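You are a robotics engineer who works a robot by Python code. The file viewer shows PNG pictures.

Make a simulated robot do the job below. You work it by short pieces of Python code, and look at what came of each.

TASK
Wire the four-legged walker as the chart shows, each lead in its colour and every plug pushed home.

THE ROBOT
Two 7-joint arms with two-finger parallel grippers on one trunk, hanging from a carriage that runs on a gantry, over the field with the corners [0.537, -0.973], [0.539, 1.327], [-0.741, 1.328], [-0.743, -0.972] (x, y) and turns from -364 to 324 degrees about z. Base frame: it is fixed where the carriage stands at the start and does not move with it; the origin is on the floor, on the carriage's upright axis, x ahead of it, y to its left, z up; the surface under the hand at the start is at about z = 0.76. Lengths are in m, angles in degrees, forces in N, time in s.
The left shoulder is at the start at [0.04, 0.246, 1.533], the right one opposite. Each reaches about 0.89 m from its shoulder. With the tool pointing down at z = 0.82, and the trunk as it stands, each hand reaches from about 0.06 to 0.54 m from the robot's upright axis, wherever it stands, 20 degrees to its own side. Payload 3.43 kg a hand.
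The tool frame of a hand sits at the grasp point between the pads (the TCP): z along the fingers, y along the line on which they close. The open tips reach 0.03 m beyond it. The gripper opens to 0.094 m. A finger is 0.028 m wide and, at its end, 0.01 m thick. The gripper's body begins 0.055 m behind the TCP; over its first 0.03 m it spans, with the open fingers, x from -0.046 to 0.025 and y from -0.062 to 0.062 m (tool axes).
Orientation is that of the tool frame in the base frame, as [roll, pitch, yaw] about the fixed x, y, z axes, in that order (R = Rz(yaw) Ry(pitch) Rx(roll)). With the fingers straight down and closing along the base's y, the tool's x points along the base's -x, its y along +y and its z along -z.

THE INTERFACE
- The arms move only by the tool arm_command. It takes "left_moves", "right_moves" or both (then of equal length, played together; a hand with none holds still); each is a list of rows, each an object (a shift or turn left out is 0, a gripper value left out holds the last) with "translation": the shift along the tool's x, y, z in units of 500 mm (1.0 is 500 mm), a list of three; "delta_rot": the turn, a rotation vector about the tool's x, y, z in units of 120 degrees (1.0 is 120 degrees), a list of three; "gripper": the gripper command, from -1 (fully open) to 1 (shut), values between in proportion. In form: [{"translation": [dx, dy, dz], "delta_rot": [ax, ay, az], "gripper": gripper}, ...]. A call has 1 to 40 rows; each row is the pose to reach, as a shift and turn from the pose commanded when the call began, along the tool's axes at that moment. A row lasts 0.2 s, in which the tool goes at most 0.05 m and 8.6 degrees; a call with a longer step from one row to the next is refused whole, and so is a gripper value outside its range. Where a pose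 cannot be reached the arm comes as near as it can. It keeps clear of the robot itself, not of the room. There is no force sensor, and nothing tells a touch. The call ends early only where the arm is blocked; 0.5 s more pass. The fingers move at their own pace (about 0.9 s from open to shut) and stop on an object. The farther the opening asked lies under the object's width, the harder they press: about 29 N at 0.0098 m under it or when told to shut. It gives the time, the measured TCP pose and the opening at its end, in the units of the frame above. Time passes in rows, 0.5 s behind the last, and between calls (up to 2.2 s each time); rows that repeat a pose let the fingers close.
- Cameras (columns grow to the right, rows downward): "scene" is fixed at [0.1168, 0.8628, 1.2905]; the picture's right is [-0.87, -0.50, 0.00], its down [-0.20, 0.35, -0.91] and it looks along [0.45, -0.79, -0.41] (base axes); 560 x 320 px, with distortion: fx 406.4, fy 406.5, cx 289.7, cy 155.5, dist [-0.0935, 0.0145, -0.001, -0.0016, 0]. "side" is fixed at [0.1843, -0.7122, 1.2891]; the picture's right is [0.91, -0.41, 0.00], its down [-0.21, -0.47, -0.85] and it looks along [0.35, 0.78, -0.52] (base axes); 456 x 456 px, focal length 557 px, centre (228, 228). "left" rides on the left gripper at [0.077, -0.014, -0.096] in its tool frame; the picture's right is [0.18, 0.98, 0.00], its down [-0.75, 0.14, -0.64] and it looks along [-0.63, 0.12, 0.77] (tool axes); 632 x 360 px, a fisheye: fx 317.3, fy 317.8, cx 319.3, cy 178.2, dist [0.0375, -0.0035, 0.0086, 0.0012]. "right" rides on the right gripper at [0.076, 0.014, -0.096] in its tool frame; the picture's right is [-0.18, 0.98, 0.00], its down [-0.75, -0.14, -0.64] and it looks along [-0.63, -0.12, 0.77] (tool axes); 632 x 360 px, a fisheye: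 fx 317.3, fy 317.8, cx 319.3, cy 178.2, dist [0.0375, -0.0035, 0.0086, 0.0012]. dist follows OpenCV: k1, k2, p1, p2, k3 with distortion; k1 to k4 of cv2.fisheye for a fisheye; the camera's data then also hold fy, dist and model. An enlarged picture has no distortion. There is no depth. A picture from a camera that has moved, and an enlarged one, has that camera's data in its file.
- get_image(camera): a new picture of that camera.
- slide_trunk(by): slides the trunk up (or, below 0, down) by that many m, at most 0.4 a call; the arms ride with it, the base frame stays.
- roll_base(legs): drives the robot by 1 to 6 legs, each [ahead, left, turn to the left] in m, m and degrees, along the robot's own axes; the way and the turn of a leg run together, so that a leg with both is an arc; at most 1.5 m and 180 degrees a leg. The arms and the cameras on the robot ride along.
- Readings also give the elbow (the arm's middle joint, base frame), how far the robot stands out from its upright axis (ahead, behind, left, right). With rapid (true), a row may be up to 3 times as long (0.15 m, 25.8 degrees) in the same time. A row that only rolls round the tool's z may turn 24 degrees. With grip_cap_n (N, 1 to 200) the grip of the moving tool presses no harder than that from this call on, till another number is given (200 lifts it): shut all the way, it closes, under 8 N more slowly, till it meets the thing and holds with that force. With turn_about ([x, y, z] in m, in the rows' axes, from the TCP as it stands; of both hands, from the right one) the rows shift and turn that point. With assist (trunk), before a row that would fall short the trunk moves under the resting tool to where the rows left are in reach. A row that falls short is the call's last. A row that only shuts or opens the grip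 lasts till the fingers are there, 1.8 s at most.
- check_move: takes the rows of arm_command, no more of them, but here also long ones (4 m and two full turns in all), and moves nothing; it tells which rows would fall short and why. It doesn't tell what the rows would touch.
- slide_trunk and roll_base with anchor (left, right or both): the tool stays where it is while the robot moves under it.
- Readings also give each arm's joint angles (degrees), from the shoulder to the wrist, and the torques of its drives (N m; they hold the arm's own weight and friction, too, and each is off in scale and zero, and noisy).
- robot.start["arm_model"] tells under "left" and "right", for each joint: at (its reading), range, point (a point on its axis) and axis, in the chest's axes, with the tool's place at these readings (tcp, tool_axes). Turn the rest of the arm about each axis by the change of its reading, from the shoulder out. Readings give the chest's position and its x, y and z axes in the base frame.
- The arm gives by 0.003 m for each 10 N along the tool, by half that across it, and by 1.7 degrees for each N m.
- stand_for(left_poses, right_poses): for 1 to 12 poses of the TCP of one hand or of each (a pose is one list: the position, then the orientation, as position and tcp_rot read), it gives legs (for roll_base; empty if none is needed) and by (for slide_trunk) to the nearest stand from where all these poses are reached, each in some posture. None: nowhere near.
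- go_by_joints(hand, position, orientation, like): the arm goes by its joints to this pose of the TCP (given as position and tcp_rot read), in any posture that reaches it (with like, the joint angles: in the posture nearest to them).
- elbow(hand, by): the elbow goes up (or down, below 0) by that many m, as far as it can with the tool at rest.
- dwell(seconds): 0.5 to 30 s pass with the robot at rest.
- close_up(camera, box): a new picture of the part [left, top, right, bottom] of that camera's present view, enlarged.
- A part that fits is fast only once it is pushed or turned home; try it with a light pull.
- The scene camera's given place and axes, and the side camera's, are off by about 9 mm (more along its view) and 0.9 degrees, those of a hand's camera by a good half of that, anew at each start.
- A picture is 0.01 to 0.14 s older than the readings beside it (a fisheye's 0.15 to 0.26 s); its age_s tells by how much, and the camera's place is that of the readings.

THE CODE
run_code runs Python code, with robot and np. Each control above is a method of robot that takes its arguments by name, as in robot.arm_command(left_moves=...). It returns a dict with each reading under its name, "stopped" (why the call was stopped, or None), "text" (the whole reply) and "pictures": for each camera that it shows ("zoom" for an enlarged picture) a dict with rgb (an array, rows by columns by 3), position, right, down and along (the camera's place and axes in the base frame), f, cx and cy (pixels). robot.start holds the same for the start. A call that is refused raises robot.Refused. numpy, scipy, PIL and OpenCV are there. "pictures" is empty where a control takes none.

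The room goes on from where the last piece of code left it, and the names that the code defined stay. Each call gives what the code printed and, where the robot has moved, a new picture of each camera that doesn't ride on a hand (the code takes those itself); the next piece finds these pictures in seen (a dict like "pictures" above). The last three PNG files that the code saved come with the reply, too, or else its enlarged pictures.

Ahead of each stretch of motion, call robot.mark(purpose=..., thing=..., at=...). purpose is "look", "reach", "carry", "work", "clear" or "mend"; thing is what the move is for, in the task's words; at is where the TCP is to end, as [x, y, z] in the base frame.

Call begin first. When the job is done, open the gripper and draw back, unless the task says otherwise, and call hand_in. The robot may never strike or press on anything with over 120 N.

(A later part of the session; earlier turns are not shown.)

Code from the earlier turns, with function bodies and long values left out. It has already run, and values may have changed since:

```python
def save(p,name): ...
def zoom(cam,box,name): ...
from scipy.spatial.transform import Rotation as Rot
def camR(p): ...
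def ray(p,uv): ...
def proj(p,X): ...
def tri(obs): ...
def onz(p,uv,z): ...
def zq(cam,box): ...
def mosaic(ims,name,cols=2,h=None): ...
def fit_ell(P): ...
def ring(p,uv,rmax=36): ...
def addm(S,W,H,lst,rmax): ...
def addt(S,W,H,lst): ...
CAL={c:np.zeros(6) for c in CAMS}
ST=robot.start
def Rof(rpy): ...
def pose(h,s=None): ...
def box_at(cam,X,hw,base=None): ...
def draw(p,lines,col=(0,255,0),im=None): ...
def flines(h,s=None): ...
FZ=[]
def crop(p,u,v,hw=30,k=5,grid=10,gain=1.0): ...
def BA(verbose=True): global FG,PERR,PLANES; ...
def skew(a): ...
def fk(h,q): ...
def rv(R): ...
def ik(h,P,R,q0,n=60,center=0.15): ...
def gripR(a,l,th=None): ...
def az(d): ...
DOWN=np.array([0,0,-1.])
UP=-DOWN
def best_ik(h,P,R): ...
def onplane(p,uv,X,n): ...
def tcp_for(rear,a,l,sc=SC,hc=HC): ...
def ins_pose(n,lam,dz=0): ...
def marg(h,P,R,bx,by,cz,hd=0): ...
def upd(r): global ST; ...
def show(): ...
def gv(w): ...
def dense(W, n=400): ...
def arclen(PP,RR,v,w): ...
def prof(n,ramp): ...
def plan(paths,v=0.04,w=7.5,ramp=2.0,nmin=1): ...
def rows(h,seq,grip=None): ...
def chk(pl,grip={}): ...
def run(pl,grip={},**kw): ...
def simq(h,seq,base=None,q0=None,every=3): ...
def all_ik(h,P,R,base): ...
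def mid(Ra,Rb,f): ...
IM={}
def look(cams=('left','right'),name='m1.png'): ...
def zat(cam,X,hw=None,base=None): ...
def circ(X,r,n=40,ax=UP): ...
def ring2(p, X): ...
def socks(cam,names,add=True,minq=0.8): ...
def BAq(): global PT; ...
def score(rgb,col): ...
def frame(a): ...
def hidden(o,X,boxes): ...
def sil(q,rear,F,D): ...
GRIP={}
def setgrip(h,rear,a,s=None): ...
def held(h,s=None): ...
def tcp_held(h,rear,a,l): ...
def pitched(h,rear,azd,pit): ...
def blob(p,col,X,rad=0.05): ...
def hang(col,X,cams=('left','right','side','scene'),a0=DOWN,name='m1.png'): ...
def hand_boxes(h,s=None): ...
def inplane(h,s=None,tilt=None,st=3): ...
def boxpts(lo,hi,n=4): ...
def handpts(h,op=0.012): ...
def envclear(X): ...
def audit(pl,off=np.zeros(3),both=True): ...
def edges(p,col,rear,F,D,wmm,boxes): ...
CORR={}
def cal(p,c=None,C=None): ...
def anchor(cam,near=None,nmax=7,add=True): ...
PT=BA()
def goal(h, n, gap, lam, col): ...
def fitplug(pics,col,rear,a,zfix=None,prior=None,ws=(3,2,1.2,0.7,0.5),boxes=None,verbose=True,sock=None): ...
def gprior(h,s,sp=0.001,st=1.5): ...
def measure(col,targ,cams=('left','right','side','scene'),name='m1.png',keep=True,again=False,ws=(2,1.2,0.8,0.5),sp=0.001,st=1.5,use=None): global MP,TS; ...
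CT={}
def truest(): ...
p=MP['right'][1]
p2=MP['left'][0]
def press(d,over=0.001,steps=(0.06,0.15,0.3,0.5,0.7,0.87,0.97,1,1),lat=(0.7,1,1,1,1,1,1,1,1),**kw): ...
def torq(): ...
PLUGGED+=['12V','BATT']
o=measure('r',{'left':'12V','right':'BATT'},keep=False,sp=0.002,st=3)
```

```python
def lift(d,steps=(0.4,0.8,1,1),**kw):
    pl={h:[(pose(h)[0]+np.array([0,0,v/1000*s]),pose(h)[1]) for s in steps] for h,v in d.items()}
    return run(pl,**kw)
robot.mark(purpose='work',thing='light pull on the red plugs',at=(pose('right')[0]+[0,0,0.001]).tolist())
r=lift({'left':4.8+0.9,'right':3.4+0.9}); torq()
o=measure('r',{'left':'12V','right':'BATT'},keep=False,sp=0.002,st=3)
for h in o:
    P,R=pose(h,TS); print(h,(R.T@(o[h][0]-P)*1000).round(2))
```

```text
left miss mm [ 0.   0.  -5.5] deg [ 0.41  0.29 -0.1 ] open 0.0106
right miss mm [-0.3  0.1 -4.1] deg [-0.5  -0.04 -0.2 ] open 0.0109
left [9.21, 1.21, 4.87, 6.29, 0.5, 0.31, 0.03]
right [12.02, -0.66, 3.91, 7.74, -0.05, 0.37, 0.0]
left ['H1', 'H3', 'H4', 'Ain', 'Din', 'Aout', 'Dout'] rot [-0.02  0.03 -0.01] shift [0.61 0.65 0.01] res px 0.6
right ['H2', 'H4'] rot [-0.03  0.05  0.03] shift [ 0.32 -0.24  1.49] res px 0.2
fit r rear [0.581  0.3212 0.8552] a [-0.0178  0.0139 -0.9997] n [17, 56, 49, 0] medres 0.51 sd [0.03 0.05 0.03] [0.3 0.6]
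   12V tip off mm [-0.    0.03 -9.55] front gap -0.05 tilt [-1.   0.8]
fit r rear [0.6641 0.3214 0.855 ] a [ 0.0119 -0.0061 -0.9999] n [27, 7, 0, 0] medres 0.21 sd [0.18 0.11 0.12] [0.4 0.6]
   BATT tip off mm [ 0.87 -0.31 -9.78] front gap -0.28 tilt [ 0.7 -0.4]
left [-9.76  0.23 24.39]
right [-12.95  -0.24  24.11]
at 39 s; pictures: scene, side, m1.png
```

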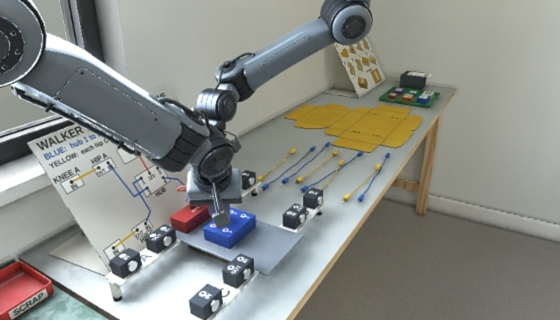

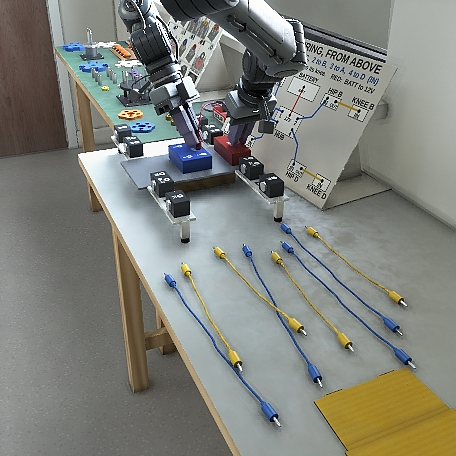

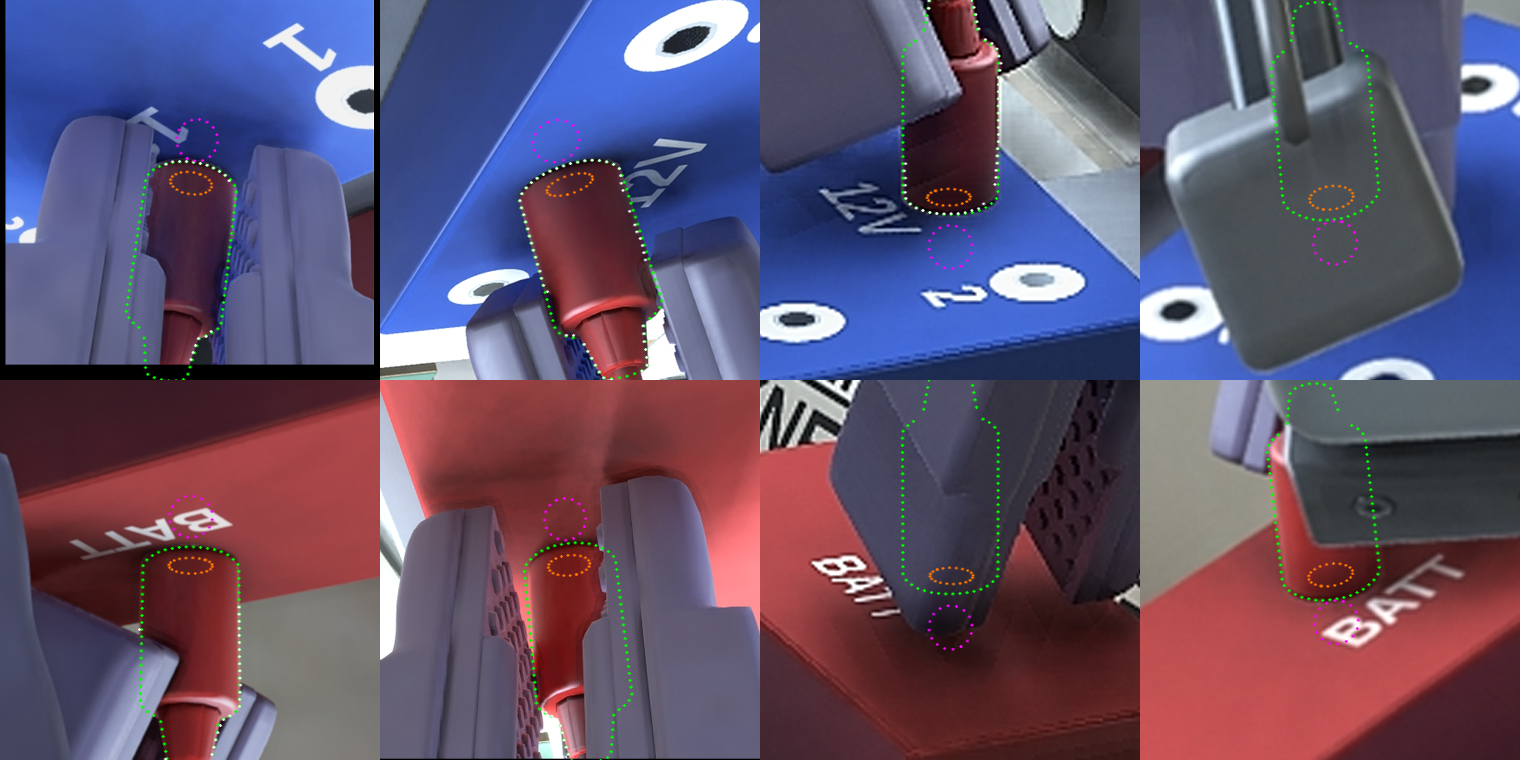

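```python
def Rz(d): return Rot.from_euler('z',d,degrees=True).as_matrix()
def base_now(): return np.array([*ST['chest position'],np.degrees(np.arctan2(ST['chest axes'][0][1],ST['chest axes'][0][0]))])
def torob(pz,base,now=None):
    # where the hand has to be now, so that a roll to `base` brings it to pose pz
    now=base_now() if now is None else now; Q=Rz(now[3]-base[3])
    return np.array(now[:3])+Q@(pz[0]-np.array(base[:3])),Q@pz[1]
SEED={'left':np.radians([5,25,-65,85,-15,-40,15]),'right':np.radians([5,25,-55,75,-20,-50,0])}
def qmarg(q):
    d=np.degrees(q); return min(d[0]+66,d[1]+5+8,d[3]-10,144-d[3],84-abs(d[4]),d[5]+112,172-abs(d[6]),147-abs(d[2]))
def score_stand(L,base,verbose=False):
    Q=Rz(base[3]); ms=[]
    for h,(P,R) in L:
        q,e,_=ik(h,Q.T@(P-np.array(base[:3])),Q.T@R,SEED[h],n=22,center=0.1)
        ms.append(qmarg(q) if e<0.002 else -50)
        if verbose: print('  ',h,np.degrees(q).round(0),round(ms[-1]))
    return min(ms)
def search(L,xs,ys,hs,cz=1.533,top=6):
    out=sorted([(round(score_stand(L,[x,y,cz,h])),x,y,h) for x in xs for y in ys for h in hs],reverse=True)
    print(out[:top]); return out
def nomgrip(rear,lam,h='right'): return tcp_for(rear,DOWN,az(lam),0.005,-0.006 if h=='right' else -0.010)
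Pk=tcp_for([0.421,-0.301,0.7665],az(272),UP,0.005,-0.0055)
L=[('right',Pk),('right',(Pk[0]+[0,0,0.04],Pk[1])),('right',nomgrip([0.40,-0.035,1.12],255)),('left',nomgrip([0.405,0.0,0.88],105,'left'))]
o_=search(L,(0.1,0.17,0.24),(0.05,0.12,0.2),(0,-15,-30))
score_stand(L,[o_[0][1],o_[0][2],1.533,o_[0][3]],True)
L2=[('left',nomgrip(PT['H1']+[0,0,0.02],95,'left')),('right',nomgrip(PT['Cin']+[0,0,0.02],200))]
o_=search(L2,(0.17,0.24,0.3),(0.35,0.43,0.5),(0,-15,-30))
score_stand(L2,[o_[0][1],o_[0][2],1.533,o_[0][3]],True)
```

```text
[(6, 0.24, 0.12, -30), (5, 0.24, 0.2, -15), (5, 0.17, 0.2, 0), (3, 0.24, 0.05, -15), (3, 0.17, 0.05, 0), (2, 0.24, 0.12, -15)]
   right [  22.   -2. -107.   16.    1.  -69.  -27.] 6
   right [  29.   13. -107.   48.   -6.  -84.  -21.] 26
   right [ 40.  49. -74. 134. -65. -23.  51.] 10
   left [ -5.  25. -75.  95.  18. -41.  16.] 38
[(38, 0.3, 0.5, -30), (33, 0.24, 0.5, -30), (32, 0.3, 0.43, -15), (31, 0.3, 0.43, -30), (30, 0.24, 0.43, -15), (29, 0.3, 0.5, -15)]
   left [  6.  25. -63.  84. -11. -33.  23.] 38
   right [-11.  25. -67.  92.  12. -35.  10.] 38
at 39 s; pictures: none, as the robot has not moved
```

```python
L=[('right',Pk),('right',(Pk[0]+[0,0,0.04],Pk[1])),('right',nomgrip([0.40,-0.035,1.075],255)),('left',nomgrip([0.405,0.0,0.835],105,'left'))]
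for cz in(1.533,1.49):
    o_=search(L,(0.12,0.16,0.2,0.25),(0.06,0.11,0.16),(0,-12,-25),cz=cz)
    score_stand(L,[o_[0][1],o_[0][2],cz,o_[0][3]],True)
```

```text
[(14, 0.25, 0.16, -25), (13, 0.25, 0.11, -25), (13, 0.25, 0.06, -25), (13, 0.2, 0.16, -12), (13, 0.2, 0.06, -12), (12, 0.2, 0.11, -12)]
   right [  23.   10. -104.   30.   -0.  -72.  -23.] 20
   right [  28.   21. -104.   53.   -7.  -83.  -19.] 29
   right [ 16.  58. -55. 130. -61. -23.  34.] 14
   left [ -1.  14. -76.  78.  14. -36.  16.] 27
[(19, 0.16, 0.16, -25), (18, 0.16, 0.11, -25), (17, 0.12, 0.16, -12), (17, 0.12, 0.06, -12), (16, 0.12, 0.11, -12), (14, 0.2, 0.16, -25)]
   right [ 30.   8. -99.  33.  -6. -75. -27.] 21
   right [ 34.  18. -97.  52. -15. -85. -21.] 27
   right [ 43.  50. -69. 124. -65. -15.  48.] 19
   left [  4.  21. -68.  88.  -1. -42.  22.] 34
at 39 s; pictures: none, as the robot has not moved
```

```python
def retreat(hs,z=1.0,op={'right':0.022,'left':0.026},extra={}):
    W={}
    for h in hs:
        P,R=pose(h); l=R[:,0]*[1,1,0]; l/=np.linalg.norm(l)
        W[h]=[(P+l*0.03+UP*0.03,R),(np.r_[(P+l*0.06)[:2],z],R)]+list(extra.get(h,[]))
    pl=plan(W,v=0.035,ramp=2.5)
    for h in hs: pl[h]=[pose(h)]+pl[h]
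    return pl,{h:gv(op[h]) for h in hs}
def rollto(b):
    n=base_now(); d=Rz(n[3]).T@np.array([b[0]-n[0],b[1]-n[1],0]); dt=b[3]-n[3]
    return d,dt
pl,g=retreat(('left','right')); r=chk(pl,g)
robot.mark(purpose='clear',thing='red lead',at=pl['right'][-1][0].tolist())
r=run(pl,g); show(); print(robot.roll_base.__doc__)
look(('side','scene'),None)
mosaic([zat('side',np.array([0.62,0.32,0.89]),60),zat('scene',np.array([0.62,0.32,0.89]),80)],'m2.png')
```

```text
8 rows: every row is in reach
left miss mm [0.  0.5 1.6] deg [ 0.13 -0.01  0.15] open 0.0253
right miss mm [ 0.9 -0.   0.8] deg [-0.   0.  -0.1] open 0.0221
left [0.5354 0.3884 1.0016] [-179.1, 29.1, 124.9] open 0.0253 q [38.7, 48.1, -113.7, 122.1, 4.6, -47.1, 50.4]
right [0.6724 0.2382 1.0008] [-178.9, 29.8, -85.1] open 0.0221 q [11.0, 27.0, -36.5, 96.1, -69.9, -34.3, 15.0]
t 41.3 base [0.3241, 0.3095, 0.0] chest [0.3278, 0.3073, 1.5334]
None
at 41 s; pictures: scene, side, m2.png
```

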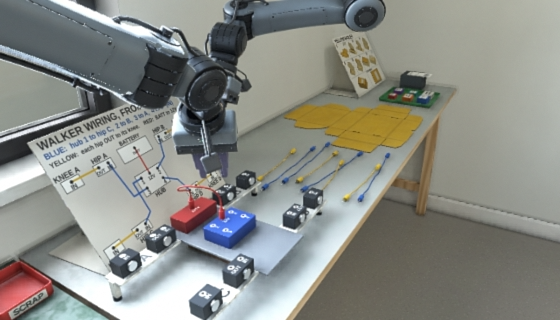

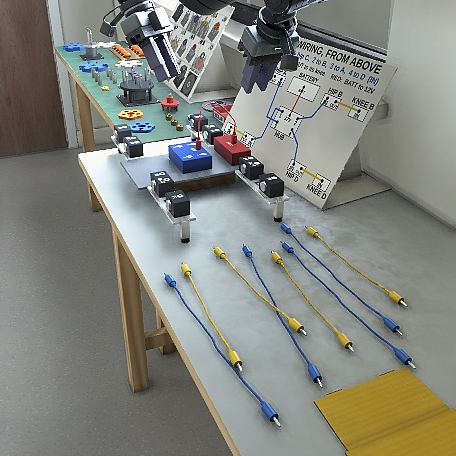

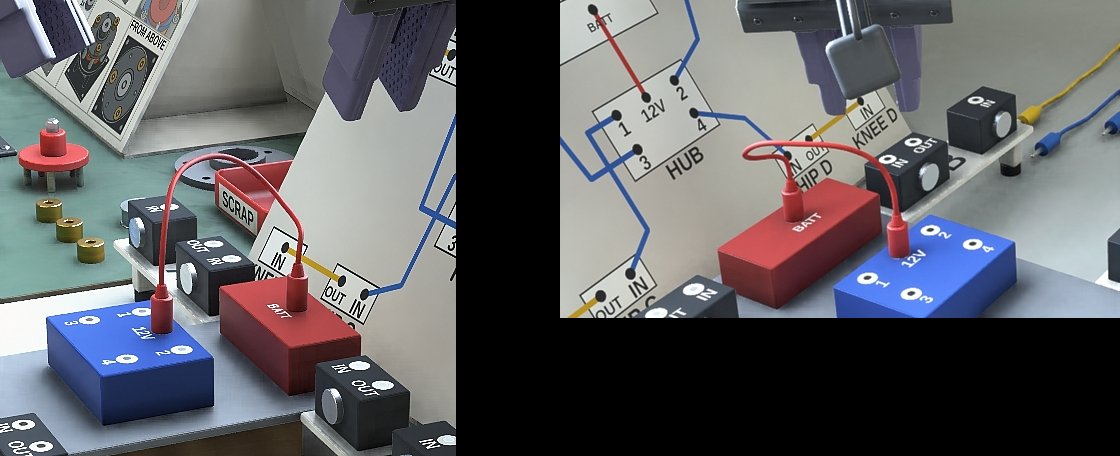

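```python
def roll(b):
    d,dt=rollto(b); t=np.radians(dt)
    if abs(dt)<1.0: leg=[d[0],d[1],0]
    else:
        V=np.array([[np.sin(t),-(1-np.cos(t))],[1-np.cos(t),np.sin(t)]])/t; u=np.linalg.solve(V,d[:2]); leg=[u[0],u[1],dt]
    r=robot.roll_base(legs=[[float(v) for v in leg]]); upd(r); print('rolled',base_now().round(3)); return r
def tableplug(cam,col,tip,a,name=None):
    tip=np.array([tip[0],tip[1],ZP]); a=np.array(a,float)
    p=zat(cam,tip-a*0.02); return fitplug([p],col,tip-a*0.034,a,zfix=ZP,ws=(4,3,2,1,0.6))
ZP=0.7663
re,a,ims,_=tableplug('side','b',(0.4233,-0.3352),az(272)); b1=(re,a)
re2,a2,ims2,_=tableplug('side','b',(0.398,0.0083),az(92)); b1N=re2+a2*0.034
mosaic(ims+ims2,'m1.png')
BS=[0.24,0.13,1.533,-22]
Pg,Rg=tcp_for(*b1,UP,0.005,-0.0055)
def pickpath(Pg,Rg,Lwait,base=None):
    f=(lambda z:z) if base is None else (lambda z:torob(z,base))
    P,R=pose('right'); G=f((Pg+[0,0,0.02],Rg)); H=f((Pg+[0,0,0.06],Rg))
    return {'right':[((P+H[0])/2*[1,1,0]+[0,0,min(P[2],0.93)],mid(R,H[1],0.4)),H,G],'left':[f(Lwait)]}
Lw=nomgrip([0.40,0.17,0.97],115,'left')
pl=plan(pickpath(Pg,Rg,Lw,BS),ramp=2.5); r=chk(pl); simq('right',pl['right'],every=4)
```

```text
fit b rear [ 0.4191 -0.3032  0.7663] a [ 0.0729 -0.9973 -0.    ] n [67] medres 0.61 sd [0.04 0.08 0.02] [0.3 0.1]
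fit b rear [ 0.3993 -0.023   0.7663] a [-0.0647  0.9979  0.    ] n [62] medres 0.36 sd [0.05 0.12 0.02] [0.4 0.1]
16 rows: every row is in reach
0 [ 20.  34. -52.  97. -62. -28.  21.] 22 0.0
4 [ 38.  40. -83.  97. -55. -41.  28.] 29 0.0
8 [ 33.  34. -86.  87. -63. -69.  28.] 21 0.0
12 [ 29.  28. -96.  71. -32. -91.   1.] 24 0.0
15 [  26.   16. -106.   45.  -16.  -81.   -8.] 34 0.0
at 41 s; pictures: scene, side, m1.png
```

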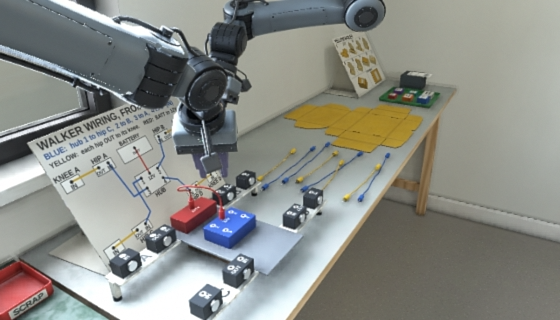

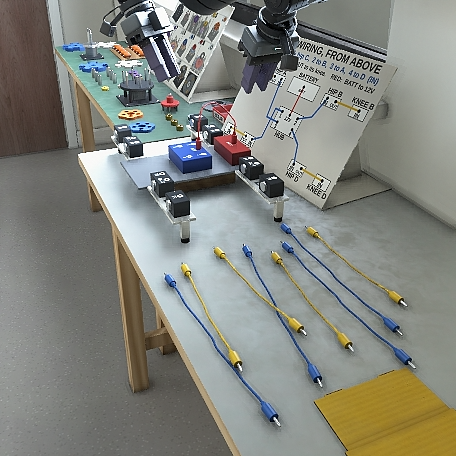

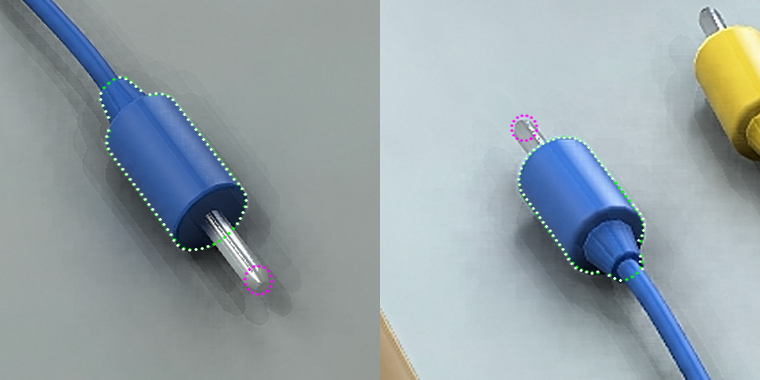

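```python
def go(pl,grip={},tail=1,**kw):
    pl={h:list(v)+[v[-1]]*tail for h,v in pl.items()}
    g={h:(list(v)+[v[-1]]*tail if isinstance(v,list) else v) for h,v in grip.items()}
    r=robot.check_move(**{h+'_moves':rows(h,pl[h],g.get(h)) for h in pl})
    if 'every row' not in r['text']: print('NOT RUN:',r['text']); return False
    r=run(pl,g,**kw)
    if 'out of reach' in r['text'] or r['stopped']: print(r['text']); return False
    return True
def refine_pick(col,re,a,h='right'):
    # plug measured in the hand's own camera; height from both readings
    global TS
    look([h],None); CORR.pop((h,ST['n']),None); TS=truest()
    dz=(TS[h+'_position'][2]-ST[h+'_position'][2])/2
    p=zat(h,re+a*0.012)
    re2,a2,ims,_=fitplug([p],col,re+[0,0,dz],a,zfix=ZP+dz,ws=(4,3,2,1,0.6),boxes=hand_boxes(h,TS))
    Pg,Rg=tcp_for(re2,a2,UP,0.005,-0.0055); Pt,Rt=pose(h,TS); Pm,Rm=pose(h)
    print('dz',round(dz*1000,2),'move',((Pg-Pt)*1000).round(1))
    mosaic([p,ims[0]],'m1.png')
    return (Pm+Rm@Rt.T@(Pg-Pt),Rm@Rt.T@Rg),(re2,a2)
robot.mark(purpose='reach',thing='blue lead',at=Pg.tolist())
r=roll(BS)
pl=plan(pickpath(Pg,Rg,Lw),ramp=2.5); audit(pl,both=False)
if go(pl): G,b1=refine_pick('b',*b1); show()
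```

```text
rolled [  0.24    0.13    1.533 -21.932]
env mm {'lf': 121, 'lb': 184, 'lw': 205, 'lc': 185, 'rf': 19, 'rb': 34, 'rw': 50, 'rc': 138} hands 148 span 
right miss mm [-0.8 -1.2  0.9] deg [-0.1  -0.06 -0.3 ] open 0.0221
left miss mm [ 1.5 -0.5 -0.4] deg [ 0.04 -0.08 -0.05] open 0.0253
fit b rear [ 0.4193 -0.3034  0.7652] a [ 0.0697 -0.9976  0.0001] n [77] medres 0.27 sd [0.02 0.04 0.02] [0.2 0.1]
dz -1.14 move [  2.3   2.3 -19.8]
left [0.3945 0.1846 0.9834] [179.9, 30.0, 114.9] open 0.0253 q [22.5, 46.5, -123.2, 120.9, 48.5, -47.3, 25.9]
right [ 0.4173 -0.2907  0.8084] [-179.9, -60.1, -86.2] open 0.0221 q [27.4, 14.3, -107.0, 43.0, -24.2, -79.7, 0.8]
t 47.5 base [0.2427, 0.1293, -22.0] chest [0.2393, 0.1298, 1.5327]
at 48 s; pictures: scene, side, m1.png
```

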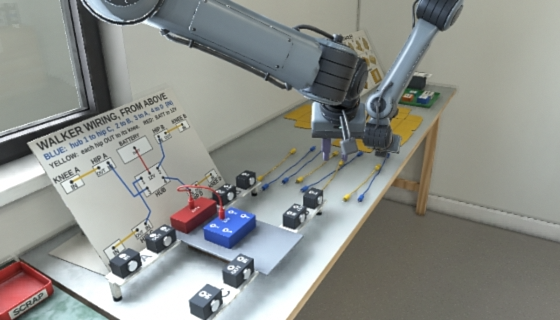

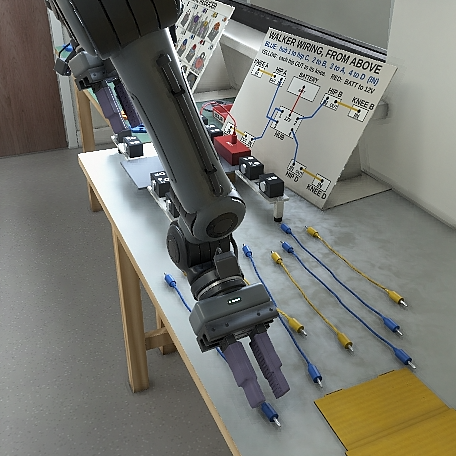

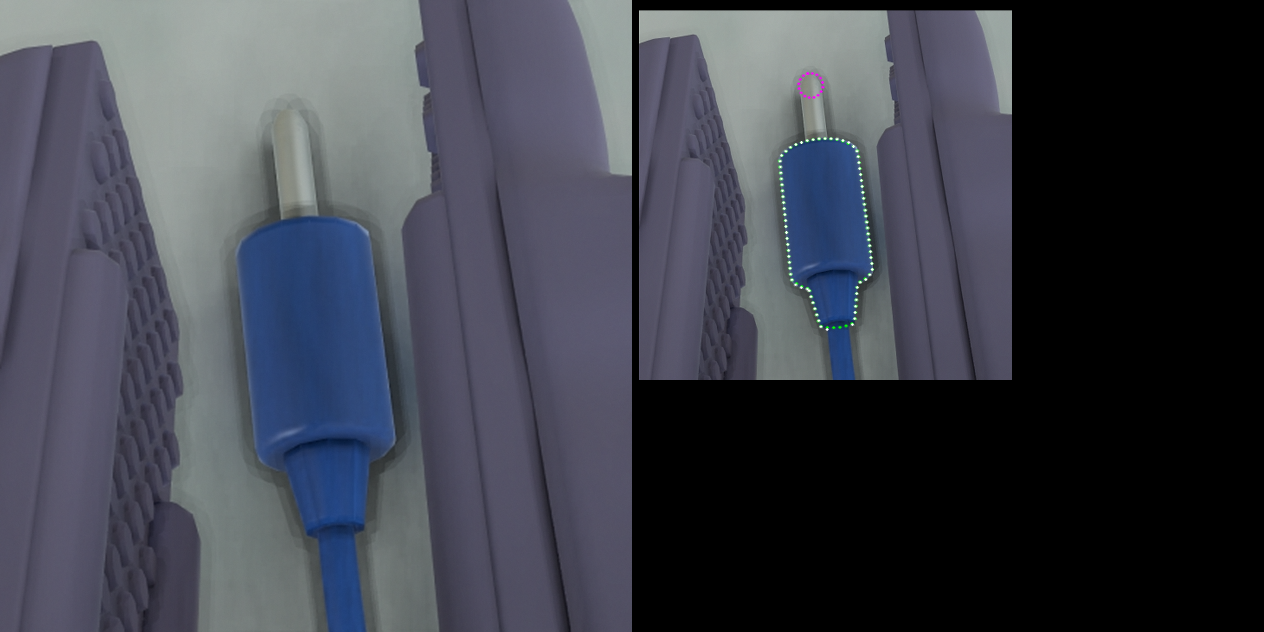

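```python
def freez(p,col,re,a):
    r_,a_,_,_=fitplug([p],col,re,a,prior=lambda re,a:[a[2]/0.002],ws=(0.6,0.5),boxes=hand_boxes('right',TS),verbose=False); print('size says z higher by',round((r_[2]-re[2])*1000,2))
freez(zat('right',b1[0]+b1[1]*0.012),'b',*b1)
def grab(h,G,v=0.009):
    pl=plan({h:[G]},v=v,ramp=1.5); n=len(pl[h]); pl[h]+=[pl[h][-1]]
    return go(pl,{h:[None]*n+[1.0]},tail=0)
GN={'right':(np.array([-0.0114,0,0.0228]),np.array([0.5,0,0.866])),'left':(np.array([-0.0075,0,0.0203]),np.array([0.5,0,0.866]))}
def liftpath(re,tipN,col,zfin,azf=262):
    Lc={'b':0.28,'y':0.2}[col]; k=Lc/0.28
    a=held('right')[1]; az0=np.degrees(np.arctan2(a[1],a[0]))%360
    u=(tipN-re)*[1,1,0]; u/=np.linalg.norm(u); end=tipN-u*0.008+az(azf)*0.034; z0=0.7665
    def at(f,z): return np.r_[(re+(end-re)*f)[:2],z0+z]
    W=[(at(0.035,0.03),az0,4),(at(0.30,0.118*k+0.0),az0+(azf-az0)*0.3,45),(at(0.75,0.19*k-0.005),az0+(azf-az0)*0.8,82),(at(0.99,Lc-0.062),azf,90)]
    W1=[pitched('right',*w) for w in W]; W2=[pitched('right',np.r_[end[:2],zfin],azf,90)]
    return W1,W2,end-az(azf)*0.034
def twostage(W1,W2,Lw=None):
    p1=plan({'right':W1,**({'left':[Lw]} if Lw is not None else {})},v=0.026,w=6.5,ramp=2.0)
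    P,R=W1[-1]; d=W2[-1][0]-P; n=int(np.ceil(np.linalg.norm(d)/0.016))+1; u=prof(n,1.5); u/=u[-1]
    p1['right']+=[(P+d*f,R) for f in u]
    if Lw is not None: p1['left']+=[p1['left'][-1]]*n
    return p1
ok=grab('right',G)
if ok and 0.009<ST['right_opening']<0.0125:
    GRIP['right']=GN['right']
    W1,W2,XH=liftpath(b1[0],b1N,'b',1.075)
    Lw2=nomgrip(np.r_[XH[:2],0.86]+az(105)*0.085,105,'left')
    pl=twostage(W1,W2,Lw2); audit(pl,both=False); simq('right',pl['right'],every=6)
    robot.mark(purpose='carry',thing='blue lead',at=W2[-1][0].tolist())
    if go(pl,tail=0): show(); look()
```

```text
size says z higher by 0.52
right miss mm [-0.6  0.3 -0.4] deg [ 0.37 -0.07  0.29] open 0.0111
env mm {'lf': 58, 'lb': 79, 'lw': 104, 'lc': 111, 'rf': 6, 'rb': 22, 'rw': 38, 'rc': 126} hands 117 span 
0 [  26.   12. -107.   39.  -16.  -77.   -7.] 35 0.0
6 [ 12.  41. -66.  92. -30. -75. -21.] 40 0.0
12 [  6.  45. -45. 103. -64. -41.   3.] 20 0.0
18 [ 24.  52. -76. 115. -45. -23.  20.] 29 0.0
24 [ 40.  58. -86. 130. -50. -22.  37.] 14 0.0
25 [ 42.  58. -87. 131. -49. -22.  38.] 13 0.0
right miss mm [ 2.5  1.5 -1.5] deg [-0.07  0.19 -0.1 ] open 0.0111
left miss mm [-1.5 -0.4  0.6] deg [-0.02  0.08 -0.05] open 0.0253
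left [0.3698 0.1007 0.8744] [-179.9, 30.0, 105.0] open 0.0253 q [20.9, 28.8, -117.1, 94.3, 26.6, -41.5, 40.6]
right [ 0.3924 -0.0503  1.0875] [179.8, 29.9, -98.2] open 0.0111 q [15.8, 52.4, -55.3, 129.6, -65.8, -26.1, 34.2]
t 55.0 base [0.2427, 0.1293, -22.0] chest [0.2393, 0.1298, 1.5334]
at 55 s; pictures: scene, side, m1.png
```

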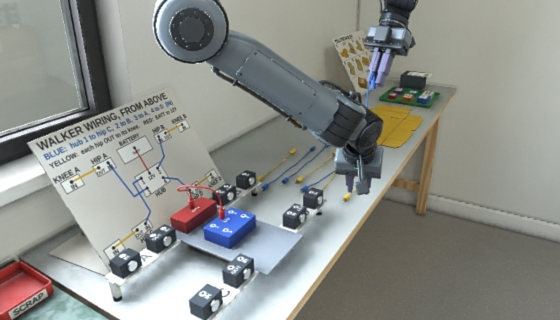

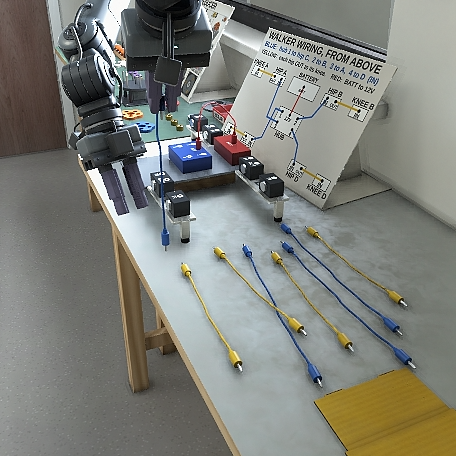

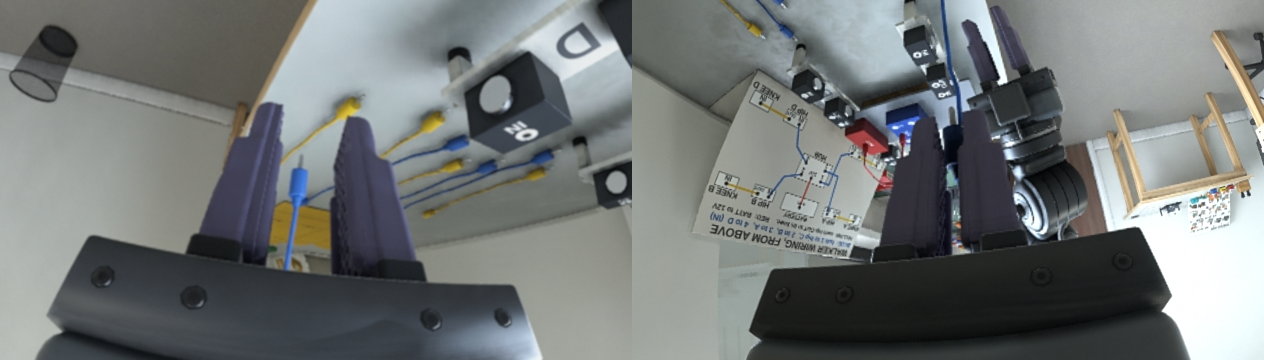

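```python
def hang2(col,X,cams=('left','side','scene'),name='m1.png',rad=0.04):
    global TS
    look(cams,None); anchor('left',X,nmax=4,add=False); TS=truest()
    bx=hand_boxes('left',TS)+hand_boxes('right',TS)
    ps=[p for p in (zat(c,X) for c in cams) if p is not None]
    ob=[(cal(p),blob(p,col,X,rad)) for p in ps if not hidden(p['position'],X[None],bx)[0] or p['cam']=='left']; ob=[o for o in ob if o[1] is not None]
    if len(ob)>=2:
        X2,res=tri(ob)
        if res.max()>0.004 and len(ob)>2: X2,res=tri(ob[:2])
        print('blob',X2,(res*1000).round(1))
        if res.max()<0.006: X=X2
    re,a,ims,_=fitplug(ps,col,X+[0,0,0.009],DOWN,ws=(4,3,2,1.2,0.8),boxes=bx,prior=lambda re,a:a[:2]/0.03)
    r1,a1,ims1,_=fitplug(ps[:1],col,re,a,ws=(2,1,0.6),boxes=bx,prior=lambda re,a:a[:2]/0.02)
    mosaic(ims+ims1,name,cols=4); return re,a,r1,a1
def toread(h,pz):
    Pt,Rt=pose(h,TS if TS['n']==ST['n'] else ST); Pm,Rm=pose(h); return Pm+Rm@Rt.T@(pz[0]-Pt),Rm@Rt.T@pz[1]
re,a,r1,a1=hang2('b',np.r_[XH[:2],0.825])
```

```text
left ['DK', 'BK'] rot [0.01 0.09 0.04] shift [-0.27  1.36 -0.53] res px 0.1
blob [ 0.3982 -0.0007  0.8379] [0. 0.]
fit b rear [ 0.3984 -0.0006  0.8483] a [-0.0009 -0.005  -1.    ] n [70, 72, 0] medres 0.72 sd [0.02 0.06 0.05] [0.2 0.6]
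fit b rear [0.3979 0.0007 0.8488] a [-0.0046  0.0027 -1.    ] n [70] medres 0.18 sd [0.15 0.47 0.2 ] [0.3 1. ]
at 55 s; pictures: m1.png
```

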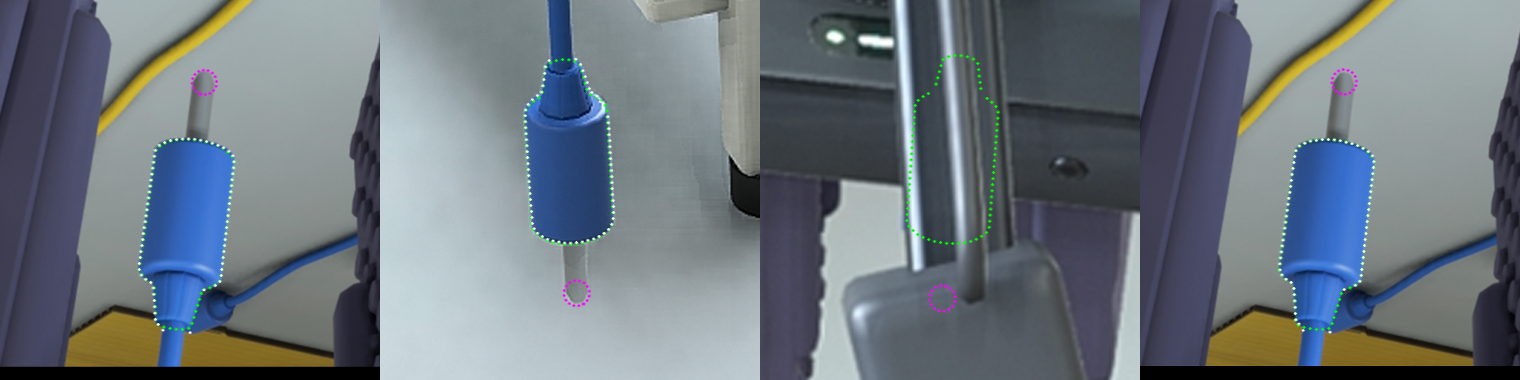

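```python
def around(re,lam=105):
    G=toread('left',tcp_for(re,DOWN,az(lam),0.005,-0.010))
    pl=plan({'left':[(G[0]+az(lam)*0.035,G[1]),G]},v=0.025,ramp=2.5); return go(pl)
robot.mark(purpose='reach',thing='blue lead',at=nomgrip(re,105,'left')[0].tolist())
if around((re+r1)/2):
    re,a,r1,a1=hang2('b',(re+r1)/2-[0,0,0.009],rad=0.02)
    setgrip('left',re,a,TS); setgrip('left',r1,a1,TS); show()
```

```text
left miss mm [ 1.4  1.  -1.2] deg [0.14 0.22 0.06] open 0.0253
left no rings
blob [ 0.3984 -0.0004  0.837 ] [0.3 0.3]
fit b rear [ 0.3982 -0.0001  0.847 ] a [-0.0059  0.0384 -0.9992] n [67, 59, 5] medres 1.79 sd [0.04 0.1  0.08] [0.3 0.7]
fit b rear [ 0.3993 -0.0031  0.8447] a [-0.0125  0.0106 -0.9999] n [63] medres 0.67 sd [0.19 0.54 0.36] [0.3 1. ]
left grip [-7.42 -0.21 21.28] tilt 32.1 0.4
left grip [-9.    0.05 24.85] tilt 30.7 -0.4
left [0.3963 0.0175 0.8607] [-179.9, 30.0, 105.0] open 0.0253 q [22.7, 19.1, -109.7, 84.6, 13.6, -42.0, 47.8]
right [ 0.3924 -0.05    1.0873] [179.8, 29.9, -98.3] open 0.0111 q [15.8, 52.4, -55.3, 129.6, -65.9, -26.0, 34.3]
t 57.8 base [0.2427, 0.1293, -22.0] chest [0.2393, 0.1299, 1.5327]
at 58 s; pictures: scene, side, m1.png
```

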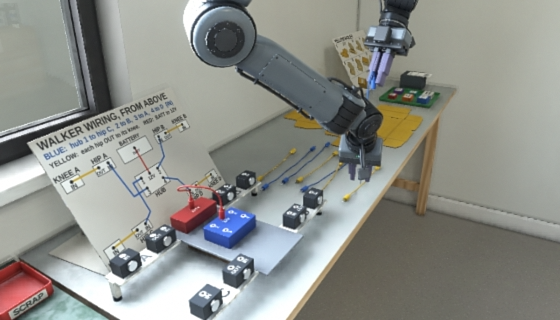

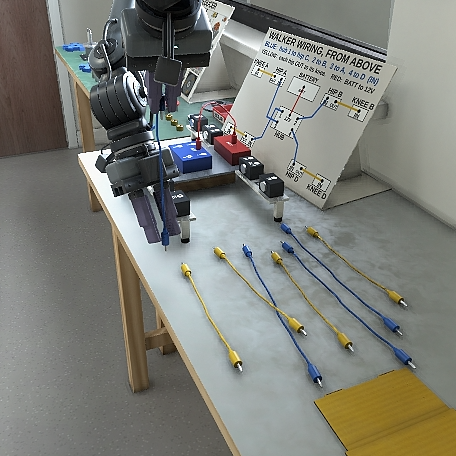

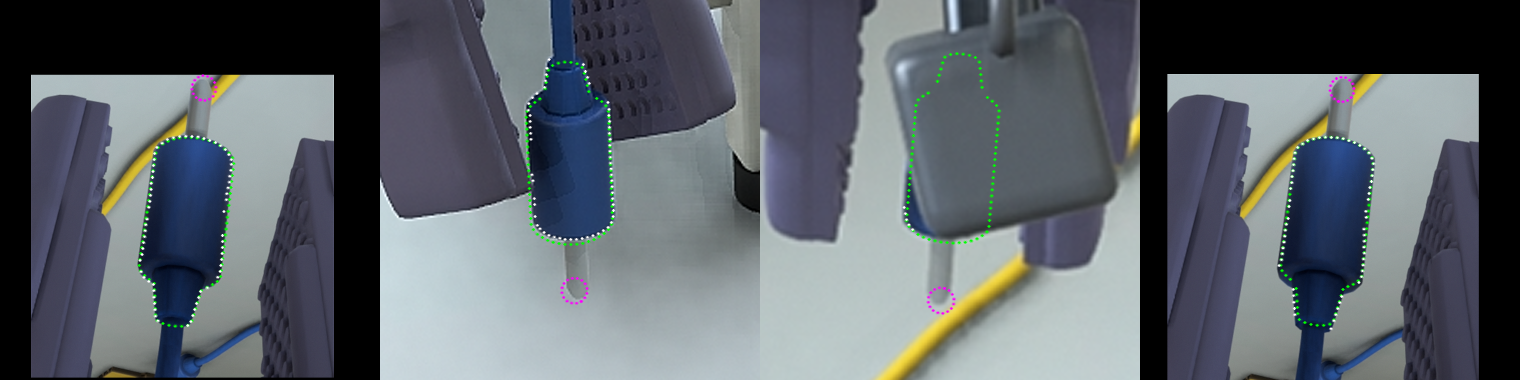

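```python
def shut(h):
    return go({h:[pose(h)]},{h:[1.0]},tail=0)
shut('left')
GRIP['left']=(np.array([-0.0076,0,0.0215]),np.array([0.5,0,0.866]))
BP=[0.29,0.47,1.533,-22]
def hov(h,n,lam,z=0.975,d=(0,0)): return tcp_held(h,np.r_[PT[n][:2]+d,z],DOWN,az(lam))
EL=torob(hov('left','H1',100),BP); ER=torob(hov('right','Cin',195),BP); print(EL[0],ER[0])
WL=[tcp_held('left',[0.47,0.01,0.94],DOWN,az(100)),EL]
WR=[tcp_held('right',[0.385,-0.035,1.03],DOWN,az(230)),ER]
pl=plan({'left':WL,'right':WR},v=0.03,w=6); audit(pl); r=chk(pl); simq('left',pl['left'],every=4); simq('right',pl['right'],every=4)
```

```text
left miss mm [ 0.  -0.1  0. ] deg [0. 0. 0.] open 0.0111
[0.5269 0.0287 0.9895] [0.3994 0.0641 0.9887]
env mm {'lf': 70, 'lb': 68, 'lw': 84, 'lc': 90, 'rf': 132, 'rb': 216, 'rw': 246, 'rc': 243} hands 26 span (102, 224)
14 rows: every row is in reach
0 [  18.   21. -103.   86.   13.  -41.   41.] 44 0.0
4 [ 13.  28. -88.  98.   5. -45.  32.] 46 0.0
8 [ 13.  33. -78. 105. -10. -47.  35.] 39 0.0
12 [ 17.  35. -72. 108. -23. -47.  44.] 36 0.0
13 [ 18.  35. -72. 108. -24. -46.  45.] 36 0.0
0 [ 23.  55. -66. 130. -59. -26.  36.] 14 0.0
4 [ 18.  62. -76. 132. -31. -35.  36.] 12 0.0
8 [  5.  56. -78. 128.  -2. -46.  29.] 16 0.0
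12 [ -4.  32. -84. 115.  41. -54.   7.] 29 0.0
13 [ -5.  30. -84. 114.  43. -54.   6.] 30 0.0
at 59 s; pictures: scene, side
```

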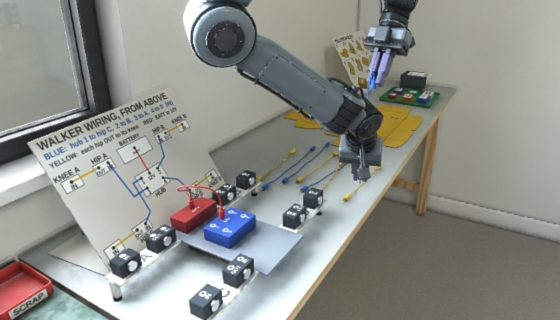

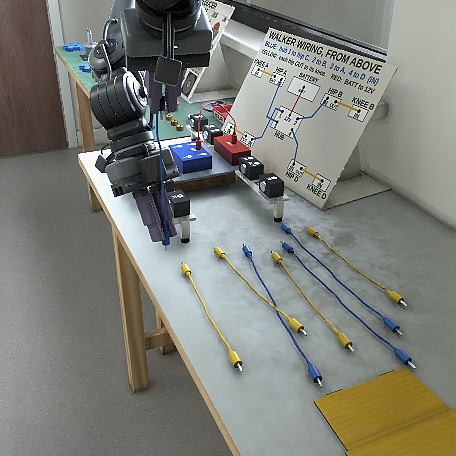

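```python
robot.mark(purpose='carry',thing='blue lead, hub 1 to hip C',at=hov('left','H1',100)[0].tolist())
if go(pl,tail=0):
    r=roll(BP); show()
    o=measure('b',{'left':'H1','right':'Cin'},sp=0.002,st=2,ws=(3,2,1.2,0.8,0.5))
    mosaic([IM['left'],IM['right']],'m2.png')
```

```text
left miss mm [-3.7  2.4 -4.6] deg [-0.47 -2.09 -0.48] open 0.0111
right miss mm [ 5.3 -1.6  5.6] deg [ 0.08 -1.32 -0.7 ] open 0.0111
rolled [  0.291   0.469   1.532 -22.13 ]
left [0.5739 0.3692 0.985 ] [177.7, 30.9, 98.1] open 0.0111 q [36.3, 36.5, -96.7, 108.3, -13.8, -44.2, 55.5]
right [0.454  0.3992 0.9952] [-179.6, 31.4, -165.7] open 0.0111 q [-17.0, 26.2, -70.9, 114.6, 41.2, -49.4, -5.4]
t 64.1 base [0.2884, 0.4704, -22.3] chest [0.2914, 0.4686, 1.5324]
left ['H2', 'H4', 'Bin', 'Din', 'Bout', 'Dout', 'DK'] rot [0.07 0.06 0.03] shift [ 1.16  0.79 -1.03] res px 0.3
right ['H3', 'H1', 'H4', 'H2', 'Ain', 'Dout', 'AK'] rot [-0.01  0.01  0.07] shift [-1.63  1.44  0.91] res px 0.3
fit b rear [0.5776 0.353  0.9727] a [ 0.0312  0.0193 -0.9993] n [15, 8, 47, 0] medres 0.59 sd [0.07 0.11 0.06] [0.4 1.1]
left grip [-7.66 -0.13 21.01] tilt 31.7 0.0
   H1 tip off mm [ -1.9    2.07 103.42] front gap 117.41 tilt [1.8 1.1]
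fit b rear [0.4765 0.4072 0.9852] a [-0.0405 -0.0112 -0.9991] n [20, 8, 1, 8] medres 0.81 sd [0.08 0.09 0.06] [1.2 0.5]
right grip [-13.9   -0.4   20.21] tilt 34.0 0.3
   Cin tip off mm [  4.59  -2.91 115.91] front gap 129.9 tilt [-2.3 -0.6]
at 64 s; pictures: scene, side, m1.png, m2.png
```

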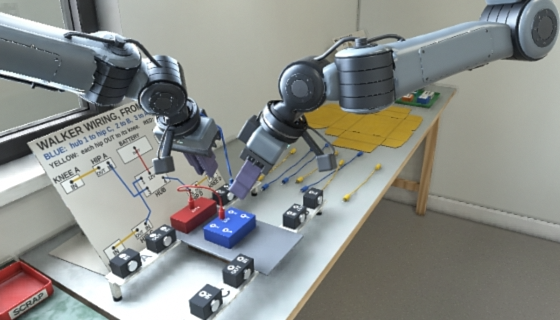

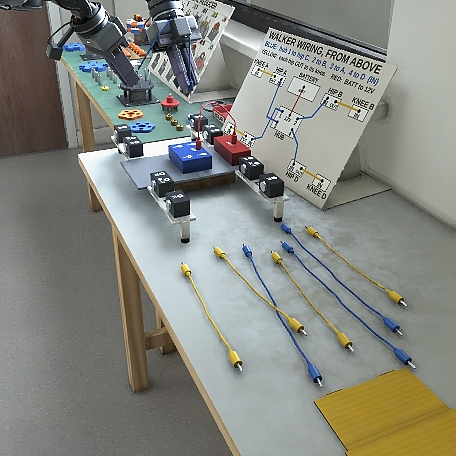

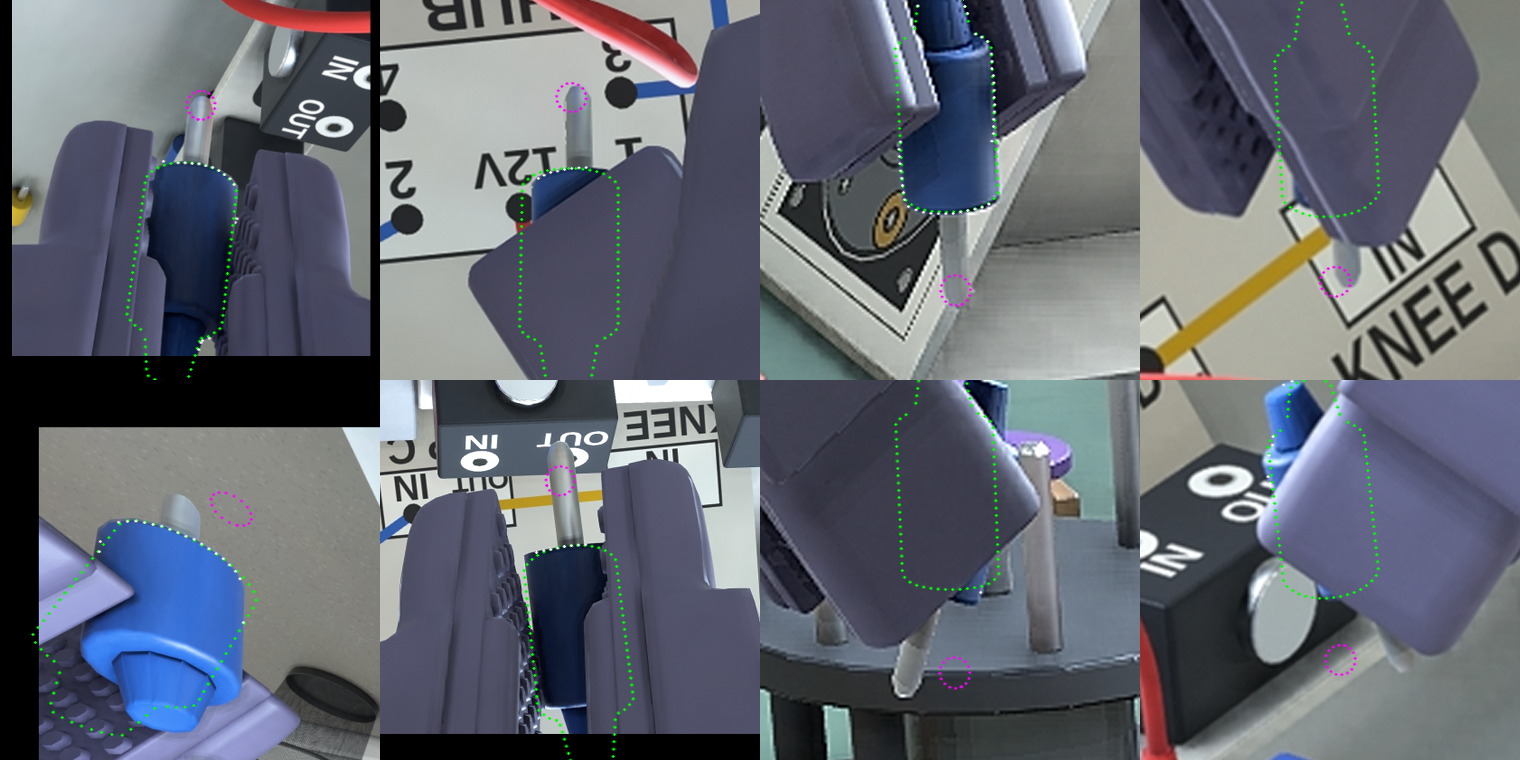

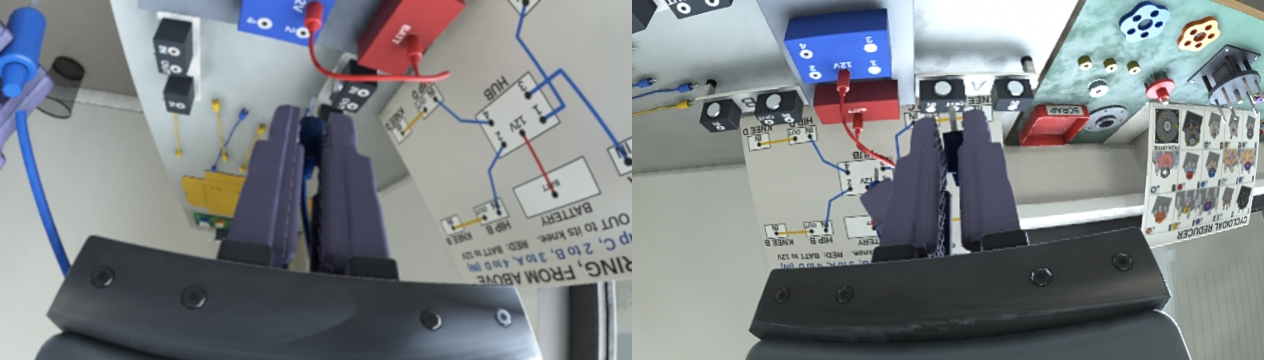

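```python
torq()
mosaic([zat('scene',np.array([0.52,0.39,1.03]),85),zat('scene',np.array([0.52,0.39,1.07]),50)],'m1.png')
mosaic([zat('side',np.array([0.52,0.39,1.03]),75),zat('side',np.array([0.55,0.37,1.04]),40)],'m2.png')
mosaic([zq('left',[0,0,300,360]),zq('right',[150,0,450,360])],'m3.png')
```

```text
left [17.44, -2.03, 13.01, 9.23, 3.52, 0.8, 0.75]
right [-8.12, 2.49, -5.47, 2.0, -1.4, -2.29, -0.03]
at 64 s; pictures: m1.png, m2.png, m3.png
```

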